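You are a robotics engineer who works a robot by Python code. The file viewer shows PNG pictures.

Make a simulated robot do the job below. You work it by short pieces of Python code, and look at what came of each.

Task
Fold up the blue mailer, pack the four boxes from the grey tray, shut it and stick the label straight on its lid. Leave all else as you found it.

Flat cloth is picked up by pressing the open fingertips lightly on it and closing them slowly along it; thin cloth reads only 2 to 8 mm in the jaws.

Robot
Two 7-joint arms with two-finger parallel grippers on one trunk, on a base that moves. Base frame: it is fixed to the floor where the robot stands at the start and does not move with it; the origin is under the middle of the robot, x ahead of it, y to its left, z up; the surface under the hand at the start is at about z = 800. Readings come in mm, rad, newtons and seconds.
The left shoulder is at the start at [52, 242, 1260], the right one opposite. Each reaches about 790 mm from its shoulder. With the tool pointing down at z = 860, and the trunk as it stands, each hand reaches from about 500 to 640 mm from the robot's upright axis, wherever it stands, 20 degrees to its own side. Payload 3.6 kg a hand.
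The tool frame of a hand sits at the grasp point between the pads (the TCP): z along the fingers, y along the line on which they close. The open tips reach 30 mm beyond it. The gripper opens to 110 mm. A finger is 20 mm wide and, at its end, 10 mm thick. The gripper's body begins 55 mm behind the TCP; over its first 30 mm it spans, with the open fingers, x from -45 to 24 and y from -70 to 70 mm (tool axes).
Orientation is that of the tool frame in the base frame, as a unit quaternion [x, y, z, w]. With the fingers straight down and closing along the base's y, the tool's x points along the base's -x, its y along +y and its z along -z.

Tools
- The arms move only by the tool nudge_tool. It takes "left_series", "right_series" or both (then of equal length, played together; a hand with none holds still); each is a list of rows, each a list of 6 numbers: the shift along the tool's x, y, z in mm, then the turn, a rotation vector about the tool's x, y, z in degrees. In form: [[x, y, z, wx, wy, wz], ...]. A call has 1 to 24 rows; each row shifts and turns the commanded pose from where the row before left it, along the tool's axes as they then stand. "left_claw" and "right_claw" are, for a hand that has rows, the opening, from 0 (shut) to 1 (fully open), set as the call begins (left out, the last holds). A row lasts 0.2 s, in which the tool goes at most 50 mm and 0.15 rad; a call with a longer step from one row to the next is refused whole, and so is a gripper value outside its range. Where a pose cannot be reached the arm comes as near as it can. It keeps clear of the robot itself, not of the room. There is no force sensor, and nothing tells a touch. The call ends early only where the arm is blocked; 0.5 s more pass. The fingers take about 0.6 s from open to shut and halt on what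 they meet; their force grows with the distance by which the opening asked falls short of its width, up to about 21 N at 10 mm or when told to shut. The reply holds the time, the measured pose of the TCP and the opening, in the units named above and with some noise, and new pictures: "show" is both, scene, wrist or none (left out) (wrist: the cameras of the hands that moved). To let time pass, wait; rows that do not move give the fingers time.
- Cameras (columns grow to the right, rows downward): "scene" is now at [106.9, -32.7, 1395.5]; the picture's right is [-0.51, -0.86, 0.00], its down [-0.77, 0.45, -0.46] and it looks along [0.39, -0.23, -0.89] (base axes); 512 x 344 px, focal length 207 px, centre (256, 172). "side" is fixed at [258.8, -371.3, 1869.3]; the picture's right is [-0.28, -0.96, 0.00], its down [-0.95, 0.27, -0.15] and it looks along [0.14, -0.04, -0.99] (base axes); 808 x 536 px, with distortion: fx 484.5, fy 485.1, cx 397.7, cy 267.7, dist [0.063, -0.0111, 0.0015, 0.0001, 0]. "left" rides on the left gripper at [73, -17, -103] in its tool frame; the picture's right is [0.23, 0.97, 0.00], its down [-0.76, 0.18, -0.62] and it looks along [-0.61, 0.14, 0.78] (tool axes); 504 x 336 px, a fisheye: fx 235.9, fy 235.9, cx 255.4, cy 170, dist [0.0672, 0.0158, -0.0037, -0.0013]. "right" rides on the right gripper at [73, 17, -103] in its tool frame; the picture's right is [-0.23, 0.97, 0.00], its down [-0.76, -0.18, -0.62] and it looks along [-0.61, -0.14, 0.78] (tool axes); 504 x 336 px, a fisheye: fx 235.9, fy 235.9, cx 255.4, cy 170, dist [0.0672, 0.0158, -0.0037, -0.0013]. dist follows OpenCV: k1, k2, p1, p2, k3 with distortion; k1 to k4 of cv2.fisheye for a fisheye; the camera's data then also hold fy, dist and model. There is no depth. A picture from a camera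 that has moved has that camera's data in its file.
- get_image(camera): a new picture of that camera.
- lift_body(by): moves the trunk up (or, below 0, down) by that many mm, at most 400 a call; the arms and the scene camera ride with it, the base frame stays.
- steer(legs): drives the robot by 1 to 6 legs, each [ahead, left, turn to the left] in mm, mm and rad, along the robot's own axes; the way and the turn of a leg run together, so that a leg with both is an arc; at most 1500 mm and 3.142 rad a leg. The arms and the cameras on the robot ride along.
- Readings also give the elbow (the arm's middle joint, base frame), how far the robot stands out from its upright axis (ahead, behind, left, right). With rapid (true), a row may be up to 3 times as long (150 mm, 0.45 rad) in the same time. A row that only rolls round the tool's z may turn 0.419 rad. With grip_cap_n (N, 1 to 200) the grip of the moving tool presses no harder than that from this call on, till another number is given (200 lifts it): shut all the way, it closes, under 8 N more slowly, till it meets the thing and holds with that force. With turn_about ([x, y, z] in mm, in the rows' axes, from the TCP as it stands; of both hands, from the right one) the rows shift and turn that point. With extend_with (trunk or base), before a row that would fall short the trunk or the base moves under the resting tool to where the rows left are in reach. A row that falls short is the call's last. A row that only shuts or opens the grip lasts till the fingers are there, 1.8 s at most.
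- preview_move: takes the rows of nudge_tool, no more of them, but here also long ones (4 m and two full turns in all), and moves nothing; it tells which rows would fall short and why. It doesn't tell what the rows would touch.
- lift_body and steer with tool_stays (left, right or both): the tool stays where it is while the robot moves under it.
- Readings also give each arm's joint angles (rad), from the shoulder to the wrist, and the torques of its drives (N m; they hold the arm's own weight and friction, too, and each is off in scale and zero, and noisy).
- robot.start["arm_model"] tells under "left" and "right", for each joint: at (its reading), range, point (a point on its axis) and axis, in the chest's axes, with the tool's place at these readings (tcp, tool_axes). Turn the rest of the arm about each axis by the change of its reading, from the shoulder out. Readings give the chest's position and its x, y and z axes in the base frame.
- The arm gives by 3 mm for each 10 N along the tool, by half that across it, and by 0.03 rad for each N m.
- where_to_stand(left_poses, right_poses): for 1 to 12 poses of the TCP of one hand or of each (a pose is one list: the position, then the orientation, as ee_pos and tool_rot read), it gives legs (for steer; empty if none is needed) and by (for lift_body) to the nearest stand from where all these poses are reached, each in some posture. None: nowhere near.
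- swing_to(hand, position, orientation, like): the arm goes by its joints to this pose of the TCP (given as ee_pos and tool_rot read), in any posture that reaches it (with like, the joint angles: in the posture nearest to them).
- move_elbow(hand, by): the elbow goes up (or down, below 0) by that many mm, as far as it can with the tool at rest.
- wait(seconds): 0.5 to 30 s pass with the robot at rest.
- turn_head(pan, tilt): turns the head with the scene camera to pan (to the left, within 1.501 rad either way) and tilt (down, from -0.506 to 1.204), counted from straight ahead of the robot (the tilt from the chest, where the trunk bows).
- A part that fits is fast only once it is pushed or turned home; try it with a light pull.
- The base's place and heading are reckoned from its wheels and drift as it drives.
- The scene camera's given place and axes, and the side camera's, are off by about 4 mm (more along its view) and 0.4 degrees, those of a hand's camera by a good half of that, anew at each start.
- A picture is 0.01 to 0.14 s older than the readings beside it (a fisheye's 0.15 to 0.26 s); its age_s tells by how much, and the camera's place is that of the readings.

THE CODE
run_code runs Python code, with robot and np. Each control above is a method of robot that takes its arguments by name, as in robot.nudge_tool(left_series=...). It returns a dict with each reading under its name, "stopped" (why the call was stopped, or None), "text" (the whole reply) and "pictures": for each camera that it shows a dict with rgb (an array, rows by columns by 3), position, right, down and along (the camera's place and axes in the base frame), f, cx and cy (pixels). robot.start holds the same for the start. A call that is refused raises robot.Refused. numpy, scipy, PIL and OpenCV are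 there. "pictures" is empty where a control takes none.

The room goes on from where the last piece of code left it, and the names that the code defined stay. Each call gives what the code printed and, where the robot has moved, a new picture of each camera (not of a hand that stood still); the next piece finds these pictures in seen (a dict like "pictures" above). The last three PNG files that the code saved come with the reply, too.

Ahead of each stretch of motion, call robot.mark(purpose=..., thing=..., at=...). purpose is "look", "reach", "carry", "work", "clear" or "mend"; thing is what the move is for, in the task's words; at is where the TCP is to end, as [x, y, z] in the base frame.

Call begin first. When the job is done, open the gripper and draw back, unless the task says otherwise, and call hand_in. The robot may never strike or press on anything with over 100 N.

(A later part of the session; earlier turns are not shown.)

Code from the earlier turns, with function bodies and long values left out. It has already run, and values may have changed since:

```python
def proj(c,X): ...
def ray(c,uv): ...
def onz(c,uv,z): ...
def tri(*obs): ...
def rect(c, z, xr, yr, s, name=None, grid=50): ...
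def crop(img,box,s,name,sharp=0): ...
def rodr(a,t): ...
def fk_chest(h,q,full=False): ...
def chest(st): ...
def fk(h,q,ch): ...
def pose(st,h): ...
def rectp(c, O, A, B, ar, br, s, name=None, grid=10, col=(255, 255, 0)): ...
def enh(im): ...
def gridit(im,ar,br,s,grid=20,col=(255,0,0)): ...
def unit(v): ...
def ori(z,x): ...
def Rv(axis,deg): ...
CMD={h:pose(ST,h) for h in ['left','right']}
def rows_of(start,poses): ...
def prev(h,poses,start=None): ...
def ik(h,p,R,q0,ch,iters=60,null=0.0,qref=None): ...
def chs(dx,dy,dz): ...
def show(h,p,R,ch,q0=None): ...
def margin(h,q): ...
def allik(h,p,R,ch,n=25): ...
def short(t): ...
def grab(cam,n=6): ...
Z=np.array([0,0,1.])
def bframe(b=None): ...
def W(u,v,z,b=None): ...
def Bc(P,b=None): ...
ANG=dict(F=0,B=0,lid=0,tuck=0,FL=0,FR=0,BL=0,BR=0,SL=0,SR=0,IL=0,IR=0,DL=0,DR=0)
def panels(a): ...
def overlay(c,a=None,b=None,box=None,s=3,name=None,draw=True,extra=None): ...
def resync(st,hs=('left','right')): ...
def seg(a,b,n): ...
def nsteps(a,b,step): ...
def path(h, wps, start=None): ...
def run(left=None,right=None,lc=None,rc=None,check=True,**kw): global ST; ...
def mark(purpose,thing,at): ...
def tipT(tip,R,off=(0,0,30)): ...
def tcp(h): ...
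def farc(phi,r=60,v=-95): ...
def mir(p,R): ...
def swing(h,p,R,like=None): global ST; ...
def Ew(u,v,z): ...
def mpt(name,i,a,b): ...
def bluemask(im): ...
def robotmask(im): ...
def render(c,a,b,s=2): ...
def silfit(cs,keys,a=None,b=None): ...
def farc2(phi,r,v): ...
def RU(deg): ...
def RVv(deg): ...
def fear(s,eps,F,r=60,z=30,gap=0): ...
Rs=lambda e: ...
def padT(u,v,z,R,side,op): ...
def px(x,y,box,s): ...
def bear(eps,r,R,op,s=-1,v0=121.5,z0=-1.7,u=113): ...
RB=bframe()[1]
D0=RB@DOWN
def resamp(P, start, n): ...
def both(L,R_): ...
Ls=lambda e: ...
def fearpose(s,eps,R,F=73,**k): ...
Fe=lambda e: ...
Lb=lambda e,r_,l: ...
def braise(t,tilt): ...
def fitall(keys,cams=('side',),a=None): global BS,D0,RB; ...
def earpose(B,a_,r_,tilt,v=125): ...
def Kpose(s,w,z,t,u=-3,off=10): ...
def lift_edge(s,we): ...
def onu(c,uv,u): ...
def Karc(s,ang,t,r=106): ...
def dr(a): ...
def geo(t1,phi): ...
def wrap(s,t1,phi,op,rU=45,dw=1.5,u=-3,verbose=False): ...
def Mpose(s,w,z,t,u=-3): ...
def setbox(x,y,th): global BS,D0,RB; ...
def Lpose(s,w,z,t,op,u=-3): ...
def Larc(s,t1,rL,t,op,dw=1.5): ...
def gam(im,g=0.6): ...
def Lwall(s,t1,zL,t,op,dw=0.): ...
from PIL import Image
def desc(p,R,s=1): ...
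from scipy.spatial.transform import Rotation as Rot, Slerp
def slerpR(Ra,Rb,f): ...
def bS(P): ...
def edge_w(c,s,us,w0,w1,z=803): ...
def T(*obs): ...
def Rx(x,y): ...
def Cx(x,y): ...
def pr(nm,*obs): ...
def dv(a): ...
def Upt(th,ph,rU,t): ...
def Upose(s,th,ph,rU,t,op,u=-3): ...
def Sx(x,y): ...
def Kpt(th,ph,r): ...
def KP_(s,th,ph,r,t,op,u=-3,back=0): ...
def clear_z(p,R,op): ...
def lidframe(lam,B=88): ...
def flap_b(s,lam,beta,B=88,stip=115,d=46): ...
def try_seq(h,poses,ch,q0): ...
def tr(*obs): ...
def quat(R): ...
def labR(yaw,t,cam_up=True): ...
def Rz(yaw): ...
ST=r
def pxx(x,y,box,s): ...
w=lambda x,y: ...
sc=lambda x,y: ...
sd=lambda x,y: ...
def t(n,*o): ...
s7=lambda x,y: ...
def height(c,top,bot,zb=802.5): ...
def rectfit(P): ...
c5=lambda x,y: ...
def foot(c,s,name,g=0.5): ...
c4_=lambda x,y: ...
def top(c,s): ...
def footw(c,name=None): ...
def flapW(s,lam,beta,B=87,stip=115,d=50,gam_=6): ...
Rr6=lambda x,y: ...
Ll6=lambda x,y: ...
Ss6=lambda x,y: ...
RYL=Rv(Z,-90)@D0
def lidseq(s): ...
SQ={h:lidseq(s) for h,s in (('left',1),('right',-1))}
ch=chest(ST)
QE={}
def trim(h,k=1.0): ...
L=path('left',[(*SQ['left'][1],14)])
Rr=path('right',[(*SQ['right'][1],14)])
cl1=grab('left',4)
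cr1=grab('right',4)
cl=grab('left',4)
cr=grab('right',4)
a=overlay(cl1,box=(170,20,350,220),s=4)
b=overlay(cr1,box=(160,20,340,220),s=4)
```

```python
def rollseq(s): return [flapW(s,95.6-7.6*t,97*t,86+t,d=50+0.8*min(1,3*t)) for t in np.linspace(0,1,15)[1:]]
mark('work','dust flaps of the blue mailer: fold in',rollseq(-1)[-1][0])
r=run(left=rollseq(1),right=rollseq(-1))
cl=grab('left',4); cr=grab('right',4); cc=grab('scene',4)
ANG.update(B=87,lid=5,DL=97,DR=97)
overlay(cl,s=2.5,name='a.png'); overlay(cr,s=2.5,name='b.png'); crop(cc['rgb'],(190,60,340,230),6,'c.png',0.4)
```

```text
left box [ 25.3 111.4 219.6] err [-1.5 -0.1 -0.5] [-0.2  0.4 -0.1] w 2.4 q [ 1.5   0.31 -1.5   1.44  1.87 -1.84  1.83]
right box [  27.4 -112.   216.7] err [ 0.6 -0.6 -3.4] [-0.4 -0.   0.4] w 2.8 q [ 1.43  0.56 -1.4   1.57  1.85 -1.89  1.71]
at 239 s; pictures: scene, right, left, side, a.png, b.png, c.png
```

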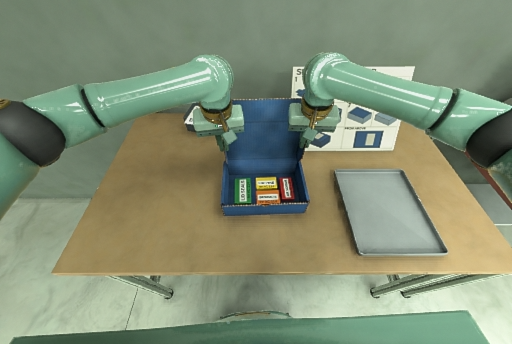

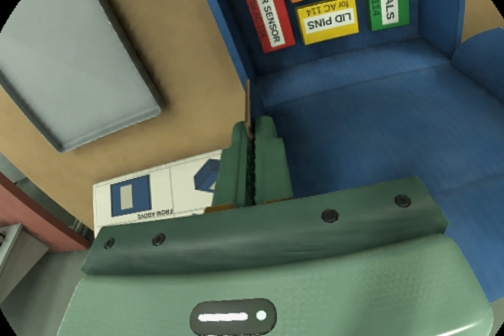

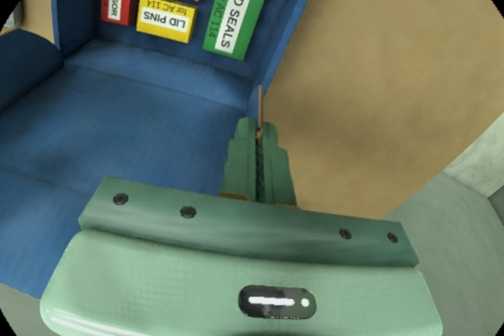

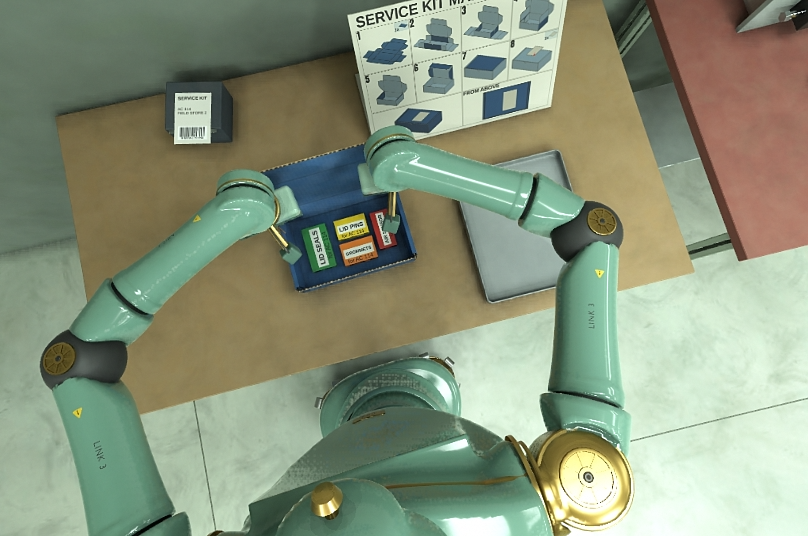

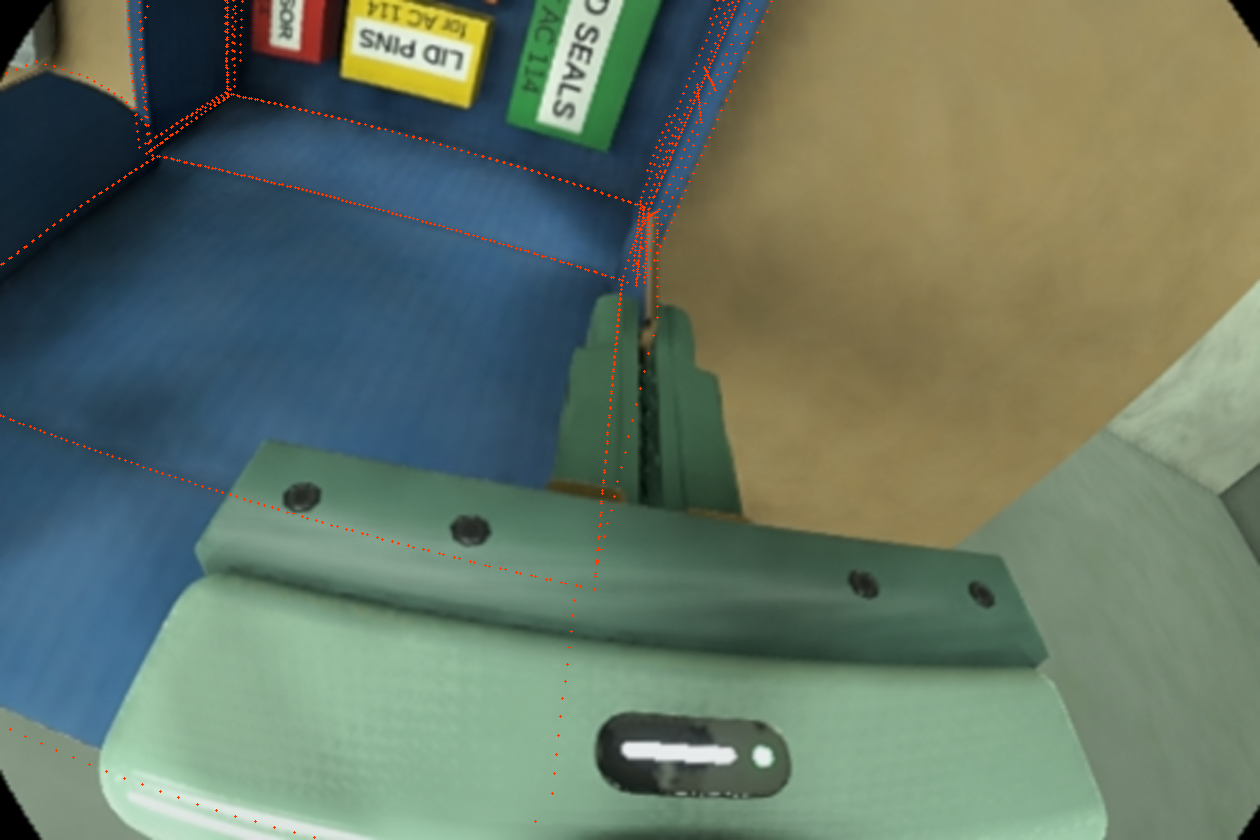

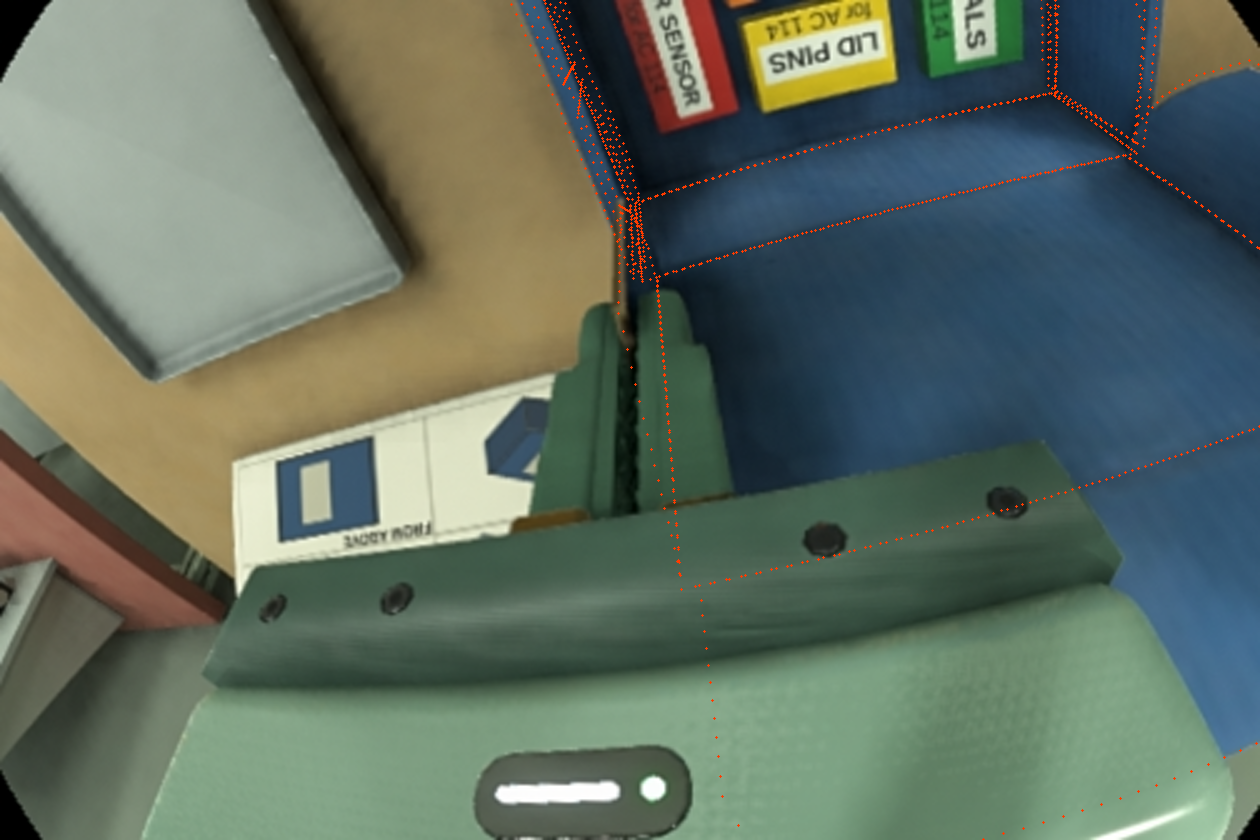

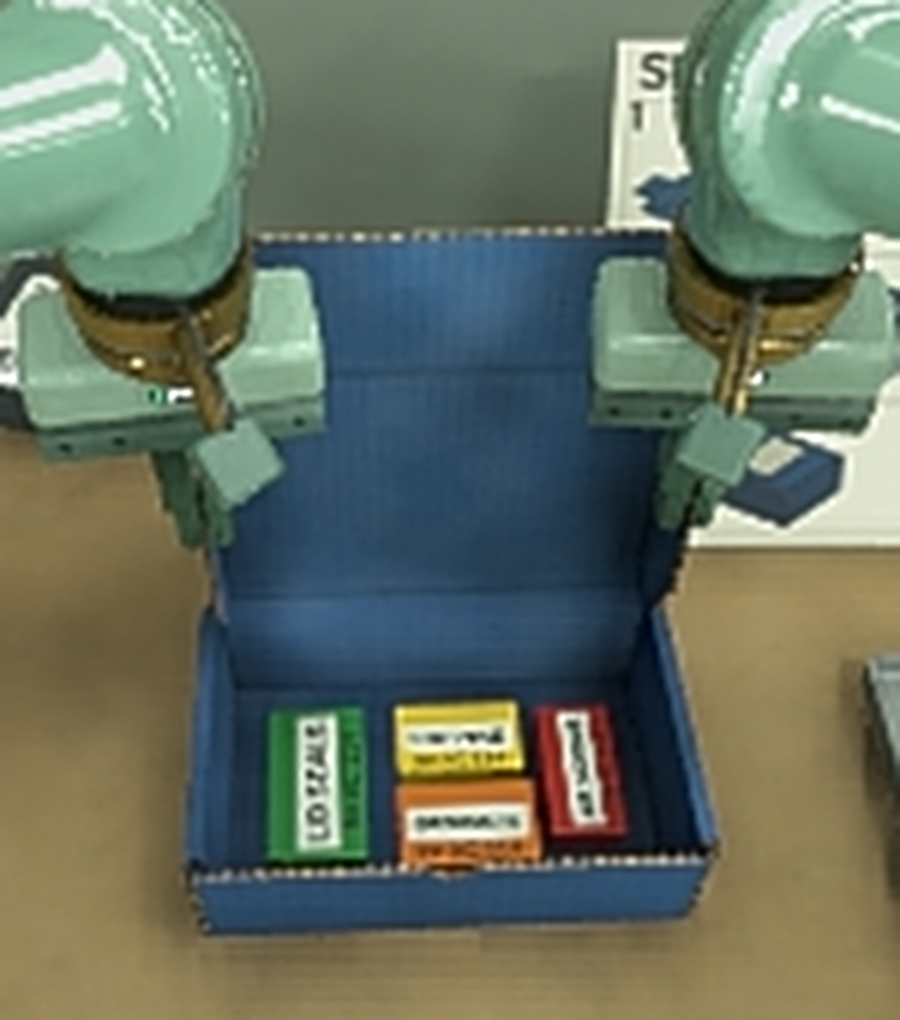

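```python
cCard=cr
def arcseq(s,a,b,n,dz=0): return [(lambda pr_:(pr_[0]+[0,0,dz],pr_[1]))(flapW(s,l,97,87,d=50.8)) for l in np.linspace(a,b,n+1)[1:]]
mark('work','lid of the blue mailer: lower it with the dust flaps inside',flapW(-1,33,97,87,d=50.8)[0])
r=run(left=arcseq(1,88,58,6),right=arcseq(-1,88,58,6,1.0))
cl=grab('left',4); cr=grab('right',4); cc=grab('scene',4)
ANG.update(lid=180-87-58)
overlay(cl,s=2.5,name='a.png',draw=False); overlay(cr,s=2.5,name='b.png',draw=False); overlay(cc,box=(190,60,340,230),s=6,name='c.png')
```

```text
left box [-37.7 112.9 170.7] err [-0.9  1.5 -1. ] [ 0.  -0.1 -0.1] w 2.4 q [ 1.35  0.44 -1.7   1.99  1.11 -1.82  2.36]
right box [ -36.1 -110.9  171.6] err [ 0.7  0.5 -1.1] [-0.4 -0.6  0.4] w 2.3 q [ 1.17  0.75 -1.5   2.13  0.98 -1.72  2.09]
at 240 s; pictures: scene, right, left, side, a.png, b.png, c.png
```

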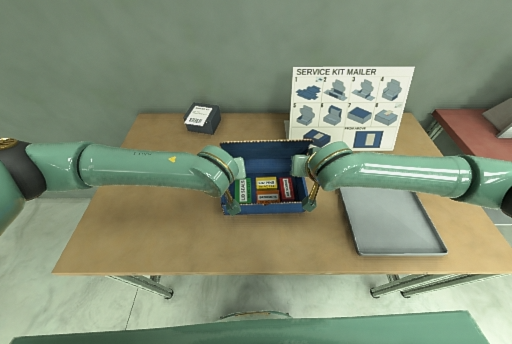

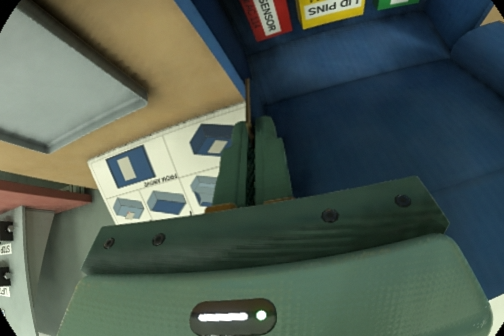

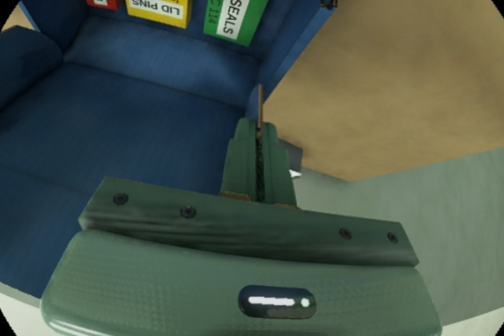

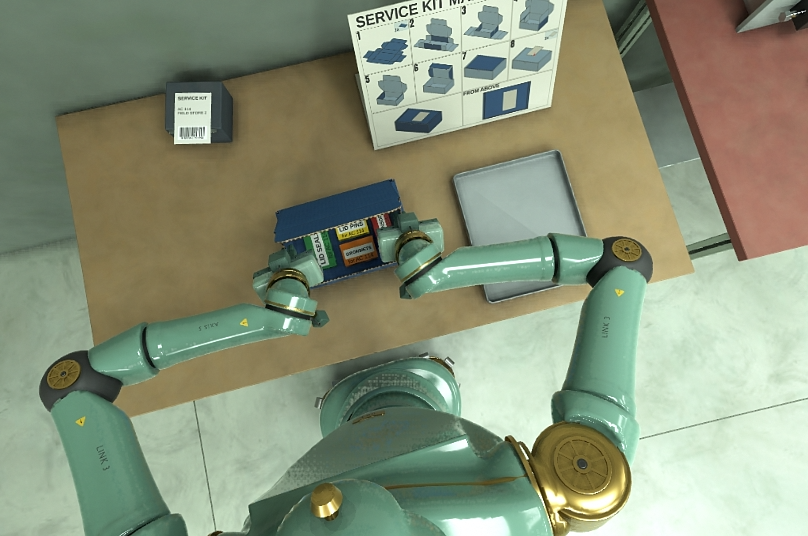

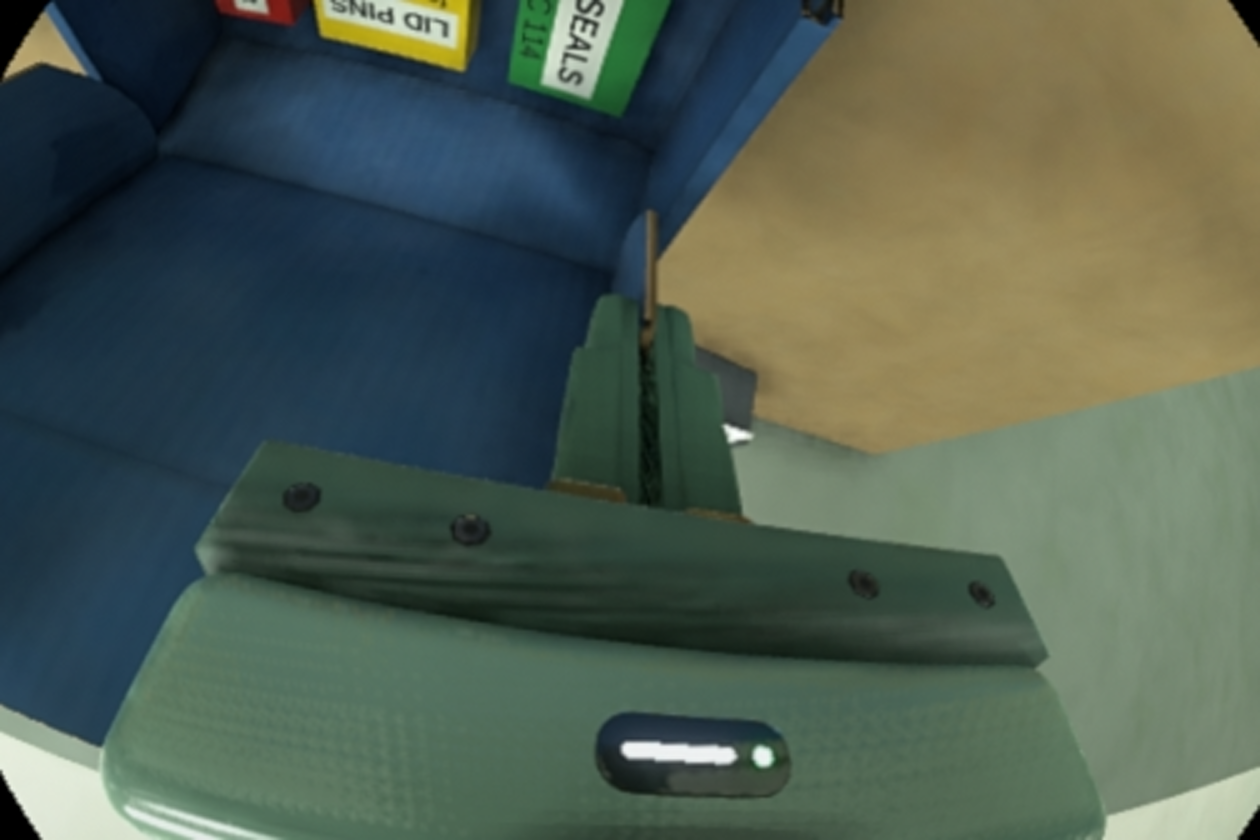

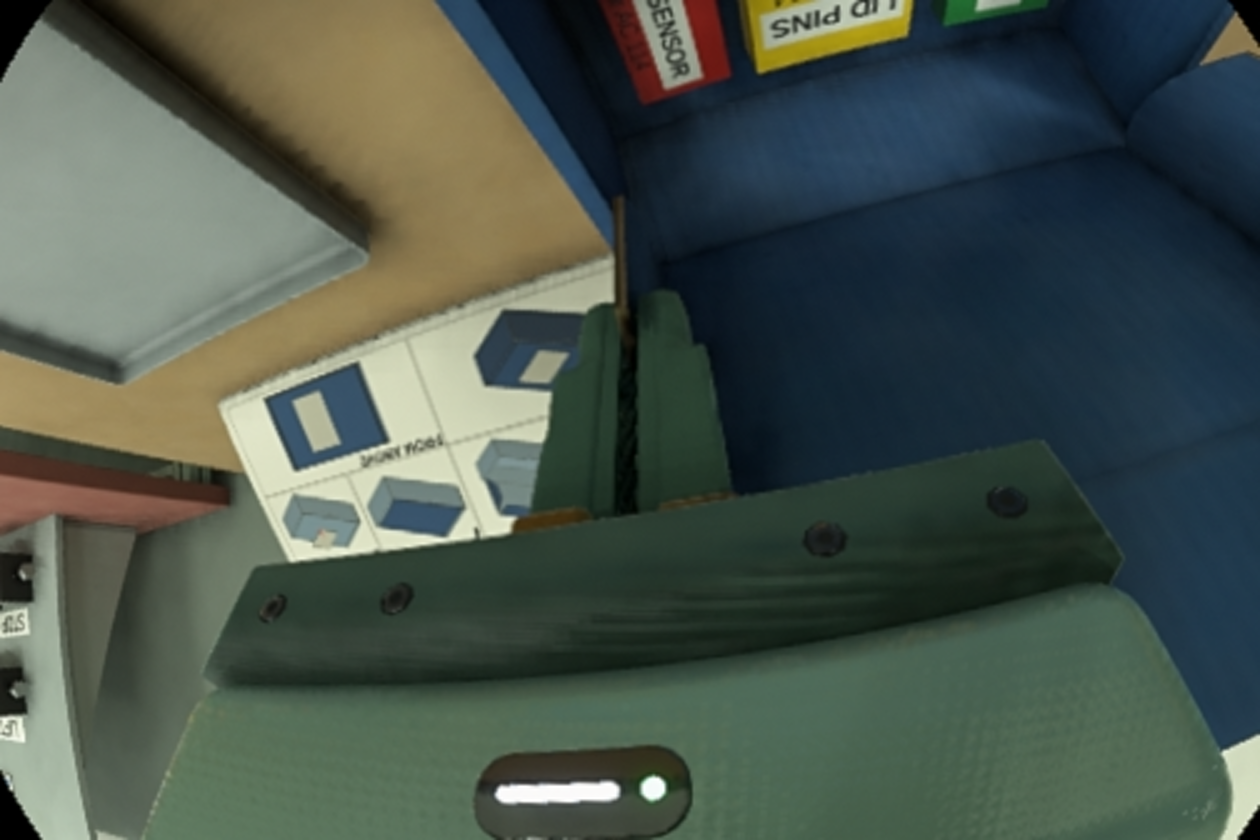

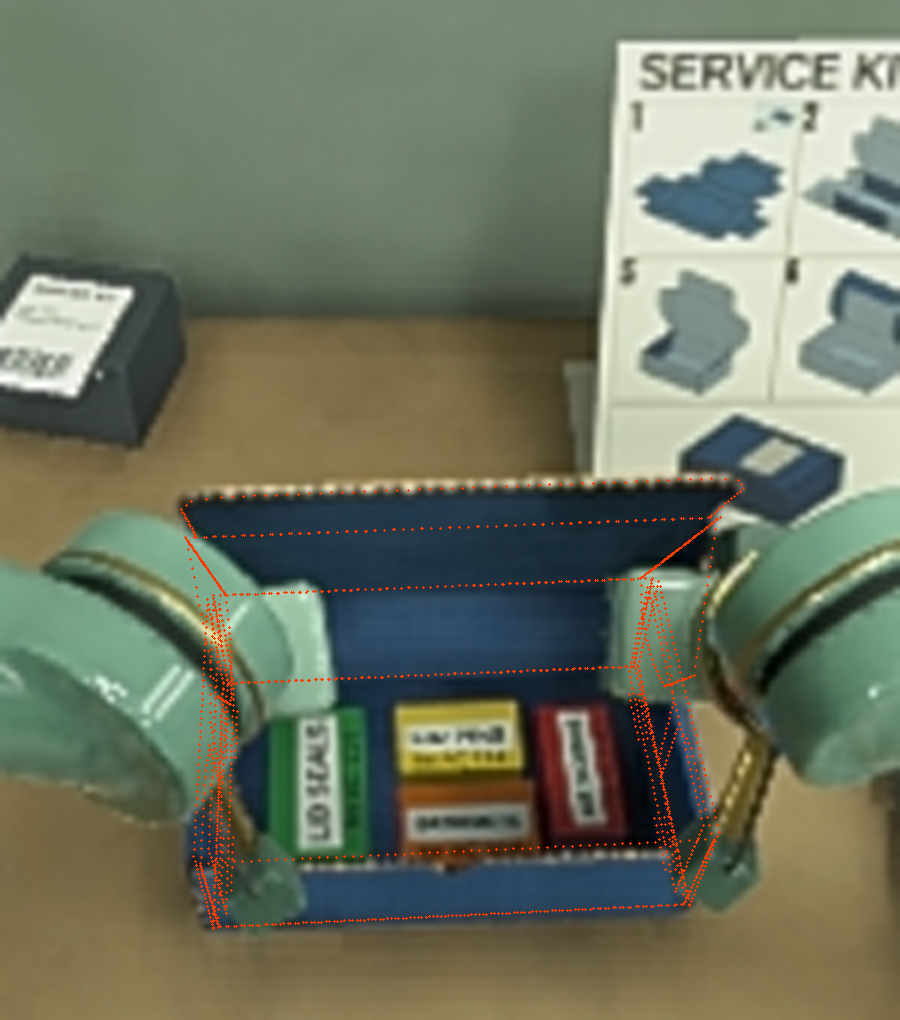

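```python
r=run(left=arcseq(1,58,33,6),right=arcseq(-1,58,33,6,1.0))
cc0=grab('scene',3); cs0=grab('side',3)
mark('clear','dust flaps of the blue mailer',W(-100,-200,135))
r=run(left=[CMD['left']],right=[CMD['right']],lc=22/110,rc=22/110,grip_cap_n=200)
cl=grab('left',4); cr=grab('right',4); cc=grab('scene',4); cs=grab('side',4)
ANG.update(lid=180-87-33,DL=90,DR=90)
overlay(cl,s=2.5,name='a.png'); overlay(cr,s=2.5,name='b.png'); 
Image.fromarray(np.hstack([overlay(cs0,box=(260,160,430,320),s=4),overlay(cs,box=(260,160,430,320),s=4)])).save('c.png')
```

```text
left box [-66.3 111.3 110.6] err [-1.  -0.1 -0.6] [ 0.2 -0.2 -0.1] w 2.1 q [ 1.06  0.39 -1.88  1.95  0.42 -1.99  2.63]
right box [ -65.5 -111.5  111.7] err [-0.2 -0.  -0.5] [-0.3 -0.9  0.3] w 2.3 q [ 0.88  0.74 -1.69  2.09  0.11 -1.69  2.36]
left box [-64.8 112.8 110.4] err [ 0.5  1.4 -0.8] [-0.1  0.2 -0.3] w 22.2 q [ 1.07  0.4  -1.88  1.96  0.42 -1.97  2.63]
right box [ -64.7 -113.   108.4] err [ 0.6 -1.5 -3.8] [-0.3  0.2  0.3] w 22.4 q [ 0.89  0.74 -1.68  2.09  0.13 -1.67  2.35]
at 244 s; pictures: scene, right, left, side, a.png, b.png, c.png
```

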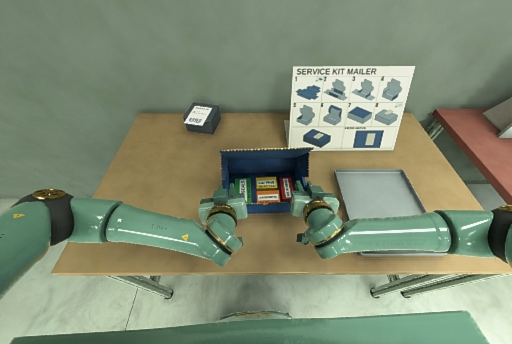

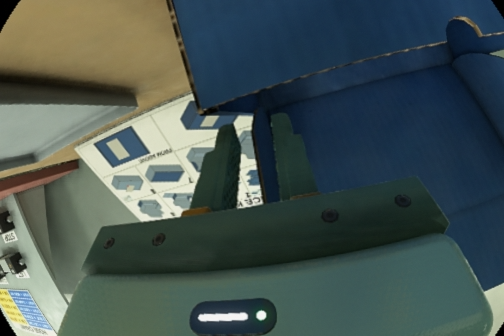

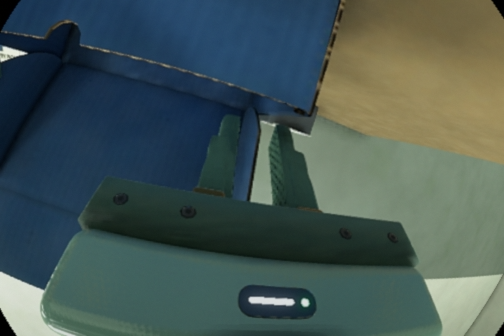

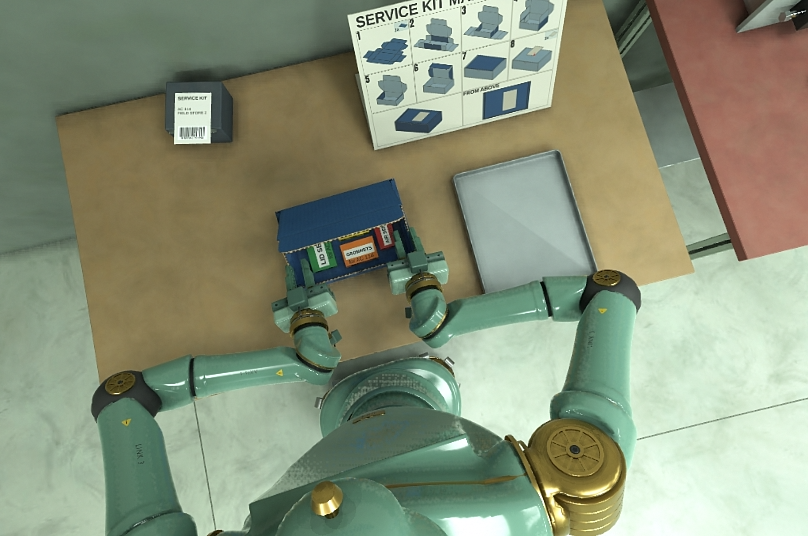

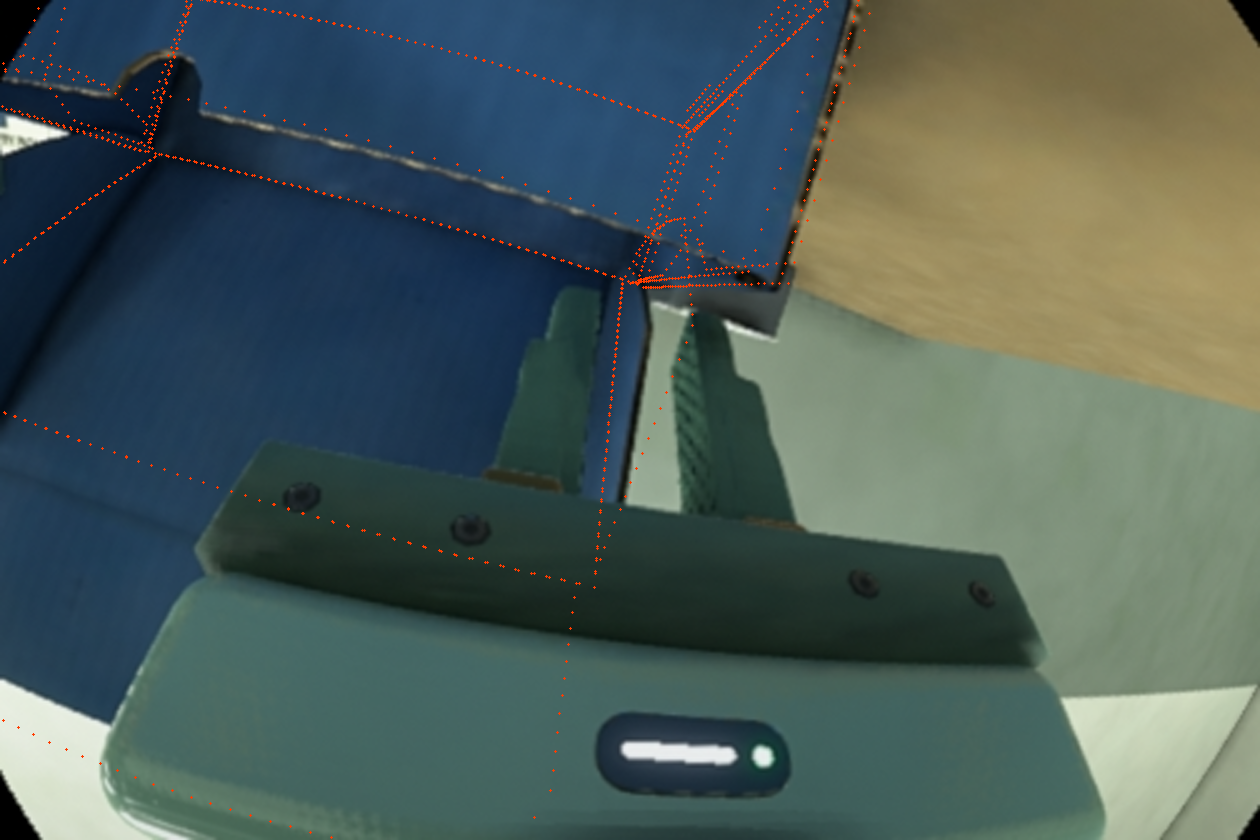

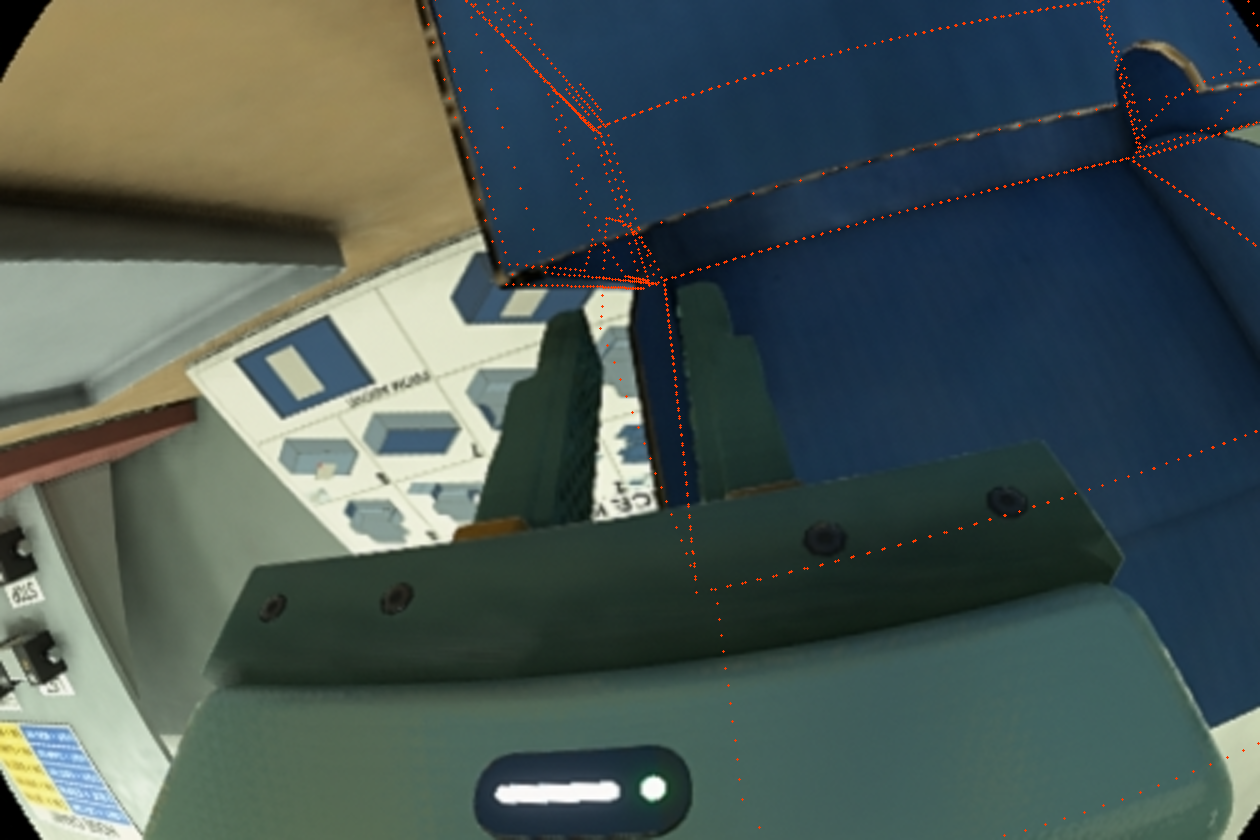

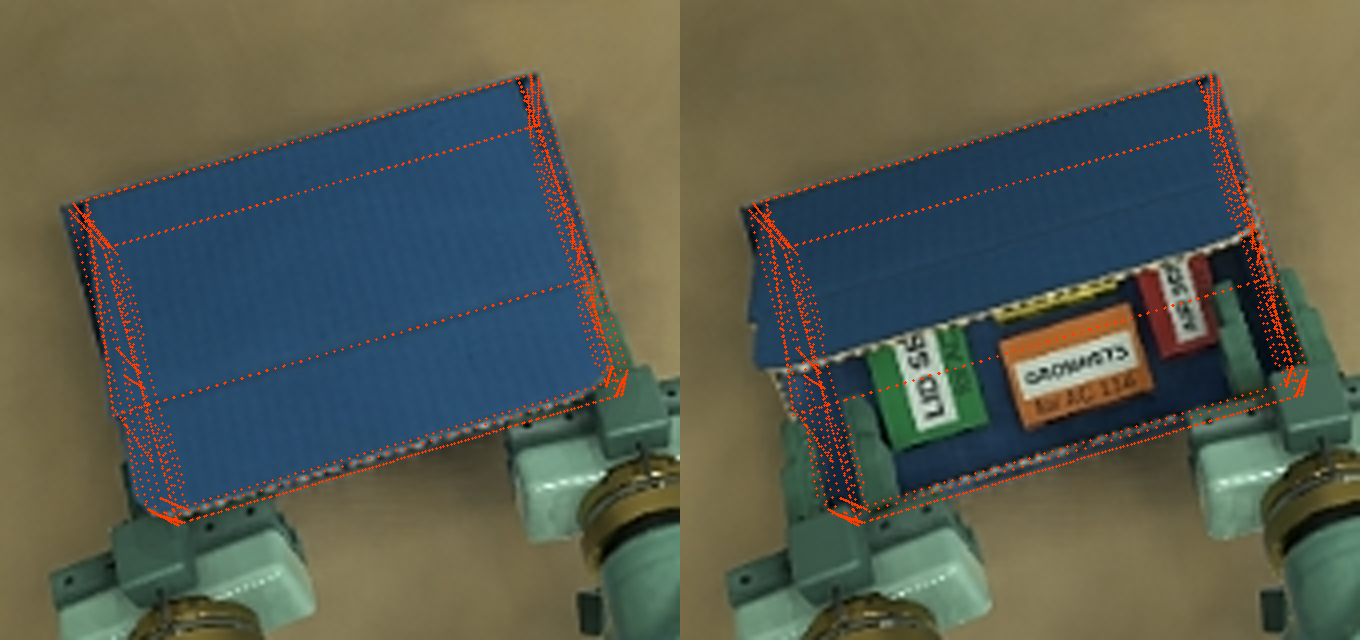

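```python
cs=grab('side',3); cc=grab('scene',3)
ims=[]
for lam in (53,56):
    ANG.update(lid=180-87-lam); ims.append(overlay(cs,box=(265,165,420,300),s=4.5))
Image.fromarray(np.hstack(ims)).save('a.png')
ANG.update(lid=180-87-55)
overlay(cl,s=2.5,name='b.png'); overlay(cc,box=(200,130,330,225),s=8,name='c.png')
```

```text
at 244 s; pictures: a.png, b.png, c.png
```

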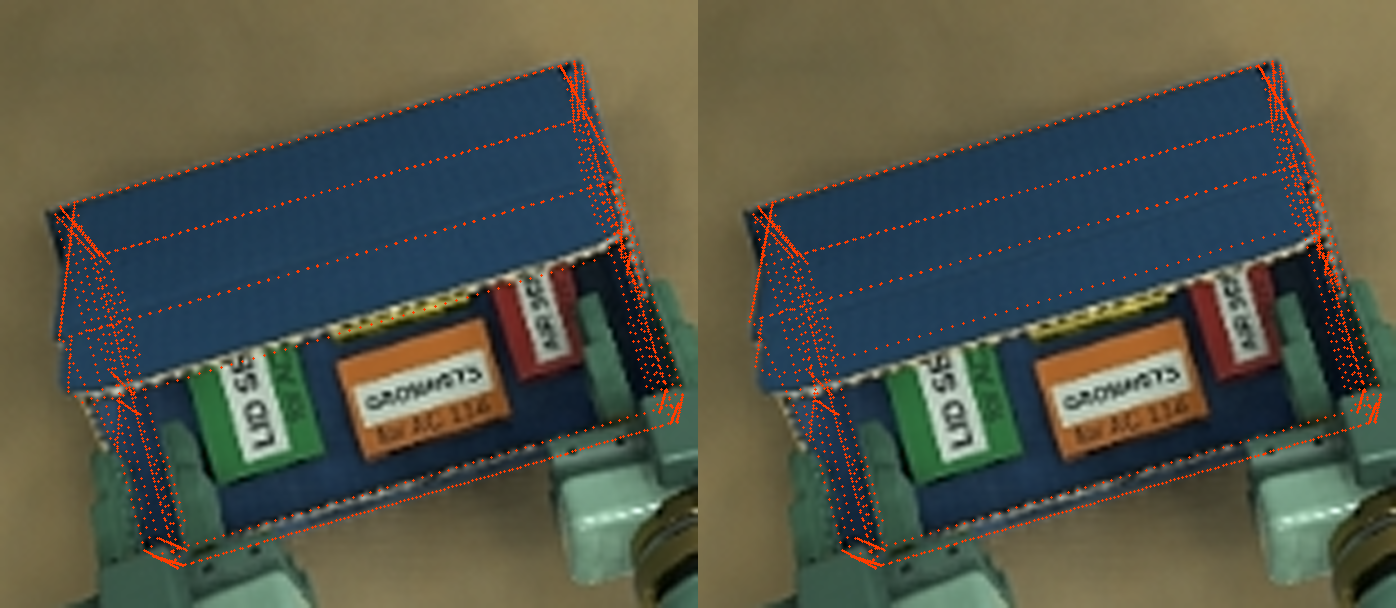

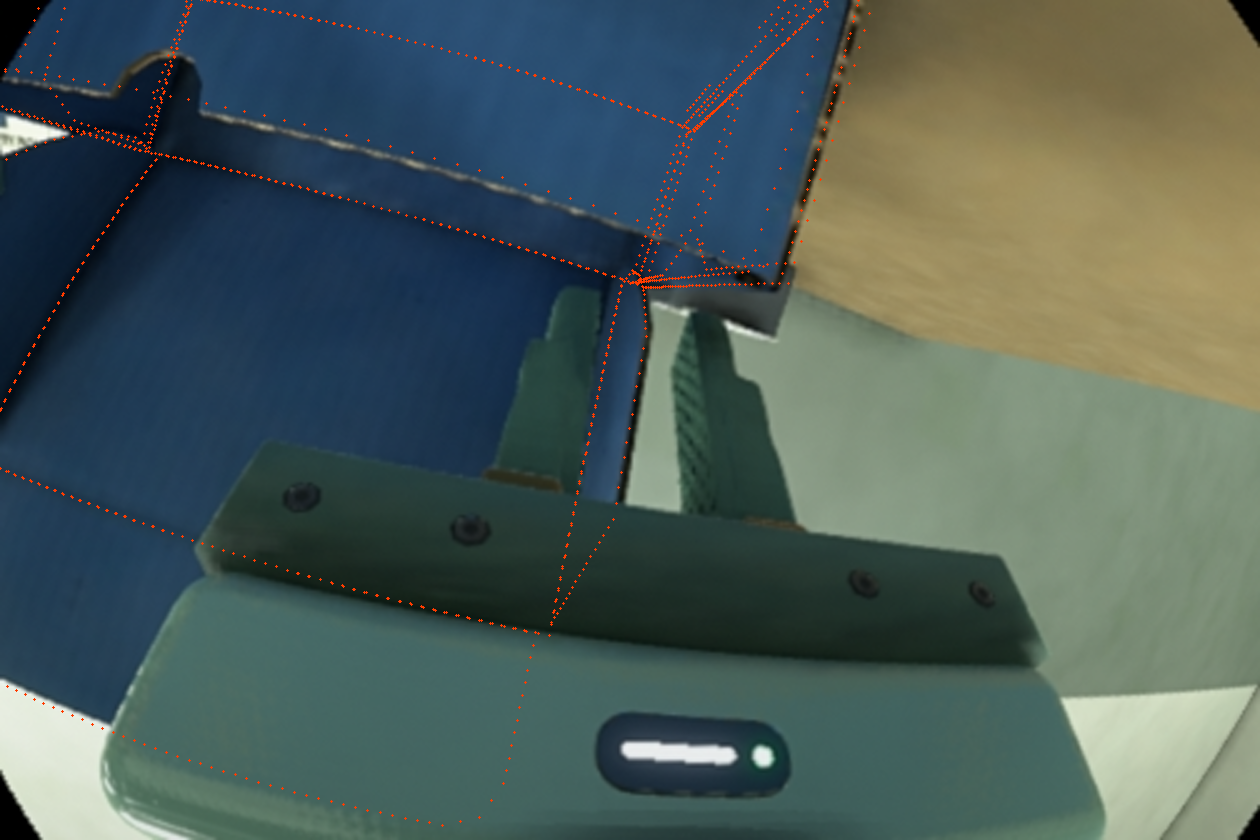

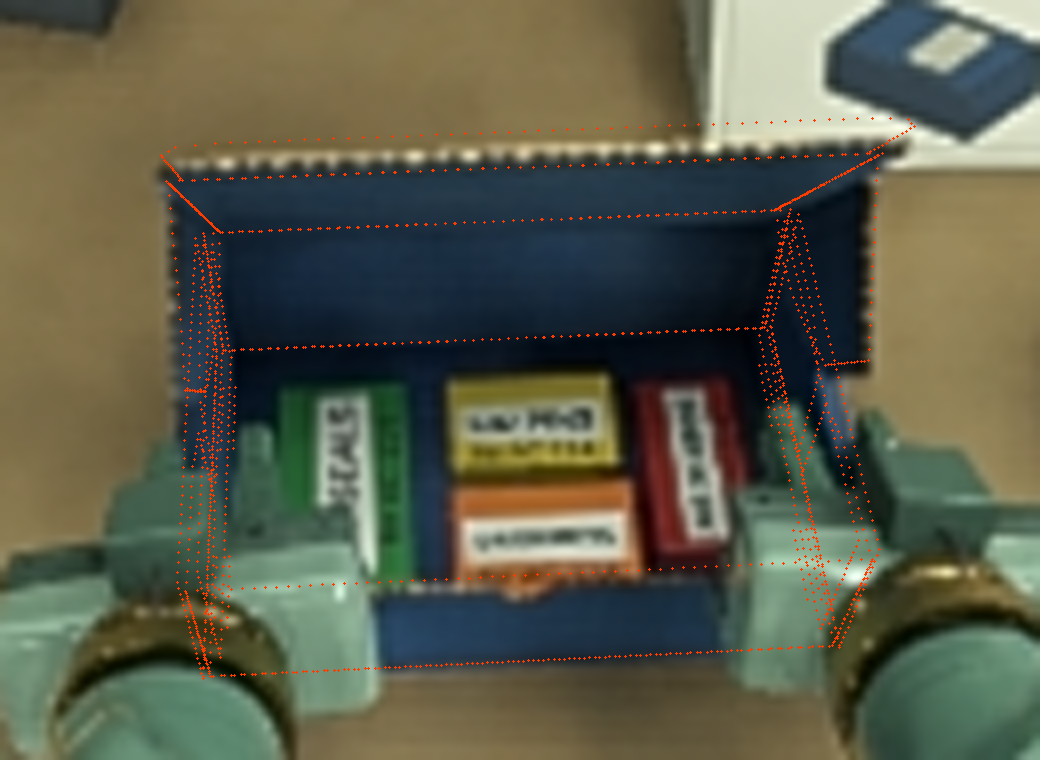

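```python
def Rpit(p): return Rv(RB[:,1],-(90-p))@D0
def tuckpt(lam,phi,r,B=87,off=1.25):
    Hh,l,f=lidframe(lam,B); c,s_=np.cos(np.radians(phi)),np.sin(np.radians(phi))
    t=l*c+f*s_; n=-(f*c-l*s_)
    return Hh+159.5*l+r*t+off*n
RT=Rpit(80); xb=RB.T@RT[:,0]
def tuckpose(lam,phi,rA=62,rB=43,v=15,back=0):
    psi=lam-phi
    if psi>-10: tip=tuckpt(lam,phi,rA)-9.5*xb
    else: tip=tuckpt(lam,phi,rB)+9.5*xb
    Hh,l,f=lidframe(lam); n=-(f*np.cos(np.radians(phi))-l*np.sin(np.radians(phi)))
    tip=tip+back*n; tip[1]=v
    return tipT(W(*tip),RT),RT
Rp=Rv(RB[:,0],-25)@RYL
pin=tipT(W(-20,132,77.8),Rp)
pL,RL=CMD['left']; pR,RR=CMD['right']
L=path('left',[(pL-RL[:,2]*22+[0,6,4],RL,25),(W(-85,165,150),slerpR(RL,Rp,0.3),40),(W(-45,185,150),slerpR(RL,Rp,0.75),40),(pin+[0,12,16],Rp,40)])
tp=tuckpose(54,0,back=14)
Rr=path('right',[(pR-RR[:,2]*22+[0,0,6],RR,25),(tipT(W(-98,-75,190),Rpit(50)),Rpit(50),40),(tipT(W(-88,-20,268),Rpit(72)),Rpit(72),40),(tipT(W(-52,10,286),RT),RT,35),(tp[0],RT,25)])
print(len(L),len(Rr),Bc(tp[0]+30*RT[:,2]).round(1))
B_=both(L,Rr)
print(robot.preview_move(left_series=rows_of(CMD['left'],B_['left']),right_series=rows_of(CMD['right'],B_['right']))['text'])
ch=chest(ST)
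for h,S in (('left',L),('right',Rr+[tuckpose(*a) for a in [(44,8),(34,35),(33,85),(31,108),(21,106)]])):
    q=np.array(ST[h+'_joint angles'])
    for p,R in S:
        q,e,a=ik(h,p,R,q,ch,60,0.1); print(h,Bc(p).round(),round(e,1),round(a,3),q.round(2))
```

```text
15 12 [-23.2  15.  267. ]
every row is in reach
left [-85. 117. 125.] 0.2 0.0 [ 0.59  0.44 -1.38  2.05  0.08 -1.85  2.12]
left [-85. 129. 131.] 0.1 0.0 [ 0.47  0.5  -1.21  2.13  0.04 -1.65  1.8 ]
left [-85. 141. 138.] 0.0 0.0 [ 0.4   0.56 -1.08  2.19  0.1  -1.51  1.54]
left [-85. 153. 144.] 0.0 0.0 [ 0.37  0.62 -0.99  2.24  0.22 -1.41  1.34]
left [-85. 165. 150.] 0.0 0.0 [ 0.39  0.7  -0.94  2.27  0.38 -1.34  1.17]
left [-78. 168. 150.] 0.0 0.0 [ 0.45  0.75 -0.93  2.25  0.54 -1.27  1.  ]
left [-72. 172. 150.] 0.0 0.0 [ 0.54  0.79 -0.95  2.21  0.7  -1.2   0.84]
left [-65. 175. 150.] 0.0 0.0 [ 0.63  0.83 -0.99  2.16  0.88 -1.16  0.67]
left [-58. 178. 150.] 0.0 0.0 [ 0.72  0.84 -1.03  2.1   1.06 -1.14  0.48]
left [-52. 182. 150.] 0.0 0.0 [ 0.8   0.84 -1.06  2.03  1.25 -1.15  0.29]
left [-45. 185. 150.] 0.0 0.0 [ 0.86  0.83 -1.07  1.96  1.42 -1.21  0.11]
left [-39. 178. 143.] 0.0 0.0 [ 0.9   0.77 -1.08  1.87  1.53 -1.28 -0.01]
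left [-32. 171. 135.] 0.0 0.0 [ 0.93  0.71 -1.09  1.77  1.62 -1.36 -0.12]
left [-26. 164. 128.] 0.0 0.0 [ 0.96  0.64 -1.1   1.68  1.69 -1.44 -0.21]
left [-20. 157. 121.] 0.0 0.0 [ 0.99  0.57 -1.11  1.57  1.76 -1.54 -0.3 ]
right [ -75. -111.  120.] 0.2 0.0 [ 0.59  0.75 -1.35  2.15  0.03 -1.62  2.11]
right [ -85. -111.  128.] 0.1 0.0 [ 0.39  0.71 -1.13  2.2  -0.04 -1.56  1.92]
right [-96. -99. 156.] 0.0 0.0 [ 0.3   0.6  -0.92  2.32  0.22 -1.73  1.67]
right [-106.  -87.  185.] 0.0 0.0 [ 0.27  0.43 -0.77  2.4   0.5  -2.03  1.55]
right [-117.  -75.  213.] 0.0 0.0 [ 0.26  0.17 -0.62  2.44  0.76 -2.45  1.5 ]
right [-111.  -57.  241.] 0.0 0.0 [ 0.25 -0.26 -0.44  2.37  0.78 -2.78  1.33]
right [-104.  -38.  269.] 12.9 0.093 [ 0.3  -0.4  -0.41  2.29  0.74 -2.86  1.32]
right [-97. -20. 297.] 33.0 0.235 [ 0.36 -0.4  -0.44  2.23  0.77 -2.86  1.39]
right [-77.  -5. 306.] 40.5 0.281 [ 0.47 -0.4  -0.41  2.1   0.85 -2.86  1.46]
right [-57.  10. 316.] 48.0 0.313 [ 0.59 -0.4  -0.37  1.94  0.95 -2.86  1.54]
right [-43.  13. 306.] 43.2 0.268 [ 0.64 -0.4  -0.34  1.85  0.98 -2.86  1.55]
right [-28.  15. 297.] 38.1 0.221 [ 0.69 -0.4  -0.32  1.76  1.01 -2.86  1.57]
right [-75.  15. 257.] 31.6 0.21 [ 0.45 -0.4  -0.41  1.96  0.92 -2.86  1.54]
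right [-105.   15.  198.] 15.2 0.103 [ 0.3  -0.4  -0.44  2.    0.87 -2.86  1.53]
right [-90.  15. 159.] 5.6 0.013 [ 0.34 -0.4  -0.37  1.86  0.89 -2.86  1.52]
right [-77.  15. 146.] 0.0 0.0 [ 0.37 -0.38 -0.37  1.8   0.81 -2.71  1.42]
right [-83.  15. 120.] 0.0 0.0 [ 0.34 -0.3  -0.42  1.78  0.78 -2.58  1.4 ]
at 244 s; pictures: scene, side
```

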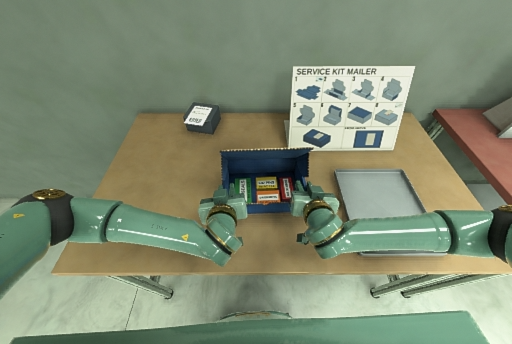

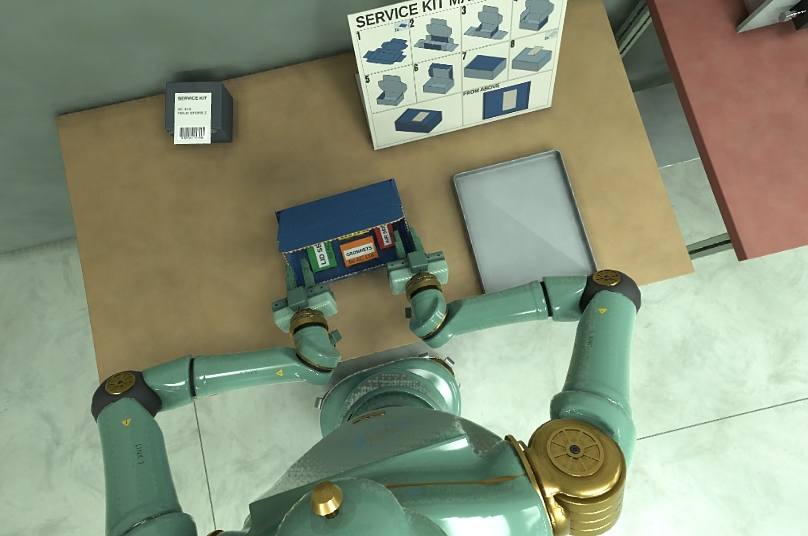

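```python
TS=[tuckpose(*a) for a in [(54,0),(44,8),(37,20),(34,35),(33,65),(33,85),(31,108),(21,106)]]
print(robot.preview_move(left_series=rows_of(CMD['left'],B_['left']+[(pin,Rp)]*len(TS)),right_series=rows_of(CMD['right'],B_['right']+TS))['text'])
q=np.array(ST['right_joint angles'])
for p,R in B_['right']+TS:
    q,e,a=ik('right',p,R,q,ch,60,0); print(Bc(p).round(),round(e,1),round(a,3),q.round(2))
```

```text
every row is in reach
[ -73. -111.  119.] 0.0 0.0 [ 0.87  0.76 -1.67  2.14  0.14 -1.72  2.36]
[ -81. -111.  125.] 0.2 0.0 [ 0.86  0.77 -1.66  2.18  0.15 -1.76  2.36]
[ -89. -106.  139.] 0.0 0.0 [ 0.87  0.77 -1.63  2.25  0.27 -1.82  2.31]
[-98. -97. 162.] 0.0 0.0 [ 0.9   0.75 -1.54  2.34  0.51 -1.93  2.25]
[-106.  -87.  185.] 0.0 0.0 [ 0.92  0.72 -1.44  2.4   0.79 -2.08  2.23]
[-115.  -77.  207.] 0.0 0.0 [ 0.95  0.66 -1.33  2.43  1.11 -2.27  2.27]
[-113.  -64.  230.] 0.0 0.0 [ 1.02  0.58 -1.25  2.4   1.43 -2.42  2.37]
[-108.  -49.  252.] 0.1 0.0 [ 1.13  0.52 -1.21  2.33  1.71 -2.51  2.46]
[-103.  -35.  274.] 0.1 0.0 [ 1.26  0.46 -1.2   2.23  1.93 -2.51  2.5 ]
[-97. -20. 297.] 0.1 0.0 [ 1.36  0.41 -1.2   2.12  2.11 -2.49  2.5 ]
[-81.  -8. 304.] 0.0 0.0 [ 1.39  0.36 -1.18  2.    2.16 -2.49  2.45]
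[-65.   4. 312.] 0.0 0.0 [ 1.41  0.31 -1.16  1.87  2.2  -2.5   2.39]
[-51.  11. 312.] 0.0 0.0 [ 1.41  0.27 -1.14  1.78  2.2  -2.51  2.35]
[-40.  13. 304.] 0.0 0.0 [ 1.38  0.25 -1.12  1.73  2.16 -2.52  2.3 ]
[-28.  15. 297.] 0.0 0.0 [ 1.35  0.22 -1.09  1.68  2.11 -2.52  2.25]
[-40.  15. 288.] 0.0 0.0 [ 1.33  0.24 -1.11  1.73  2.1  -2.52  2.28]
[-75.  15. 257.] 0.0 0.0 [ 1.25  0.27 -1.16  1.87  2.05 -2.49  2.36]
[-97.  15. 224.] 0.0 0.0 [ 1.15  0.29 -1.18  1.94  1.96 -2.47  2.39]
[-105.   15.  198.] 0.0 0.0 [ 1.07  0.29 -1.18  1.95  1.86 -2.46  2.36]
[-100.   15.  170.] 0.0 0.0 [ 0.96  0.27 -1.14  1.91  1.73 -2.44  2.25]
[-90.  15. 159.] 0.0 0.0 [ 0.93  0.25 -1.11  1.86  1.66 -2.41  2.17]
[-77.  15. 146.] 0.0 0.0 [ 0.89  0.23 -1.08  1.8   1.57 -2.37  2.07]
[-83.  15. 120.] 0.0 0.0 [ 0.82  0.23 -1.08  1.78  1.45 -2.3   1.99]
at 244 s; pictures: scene, side
```

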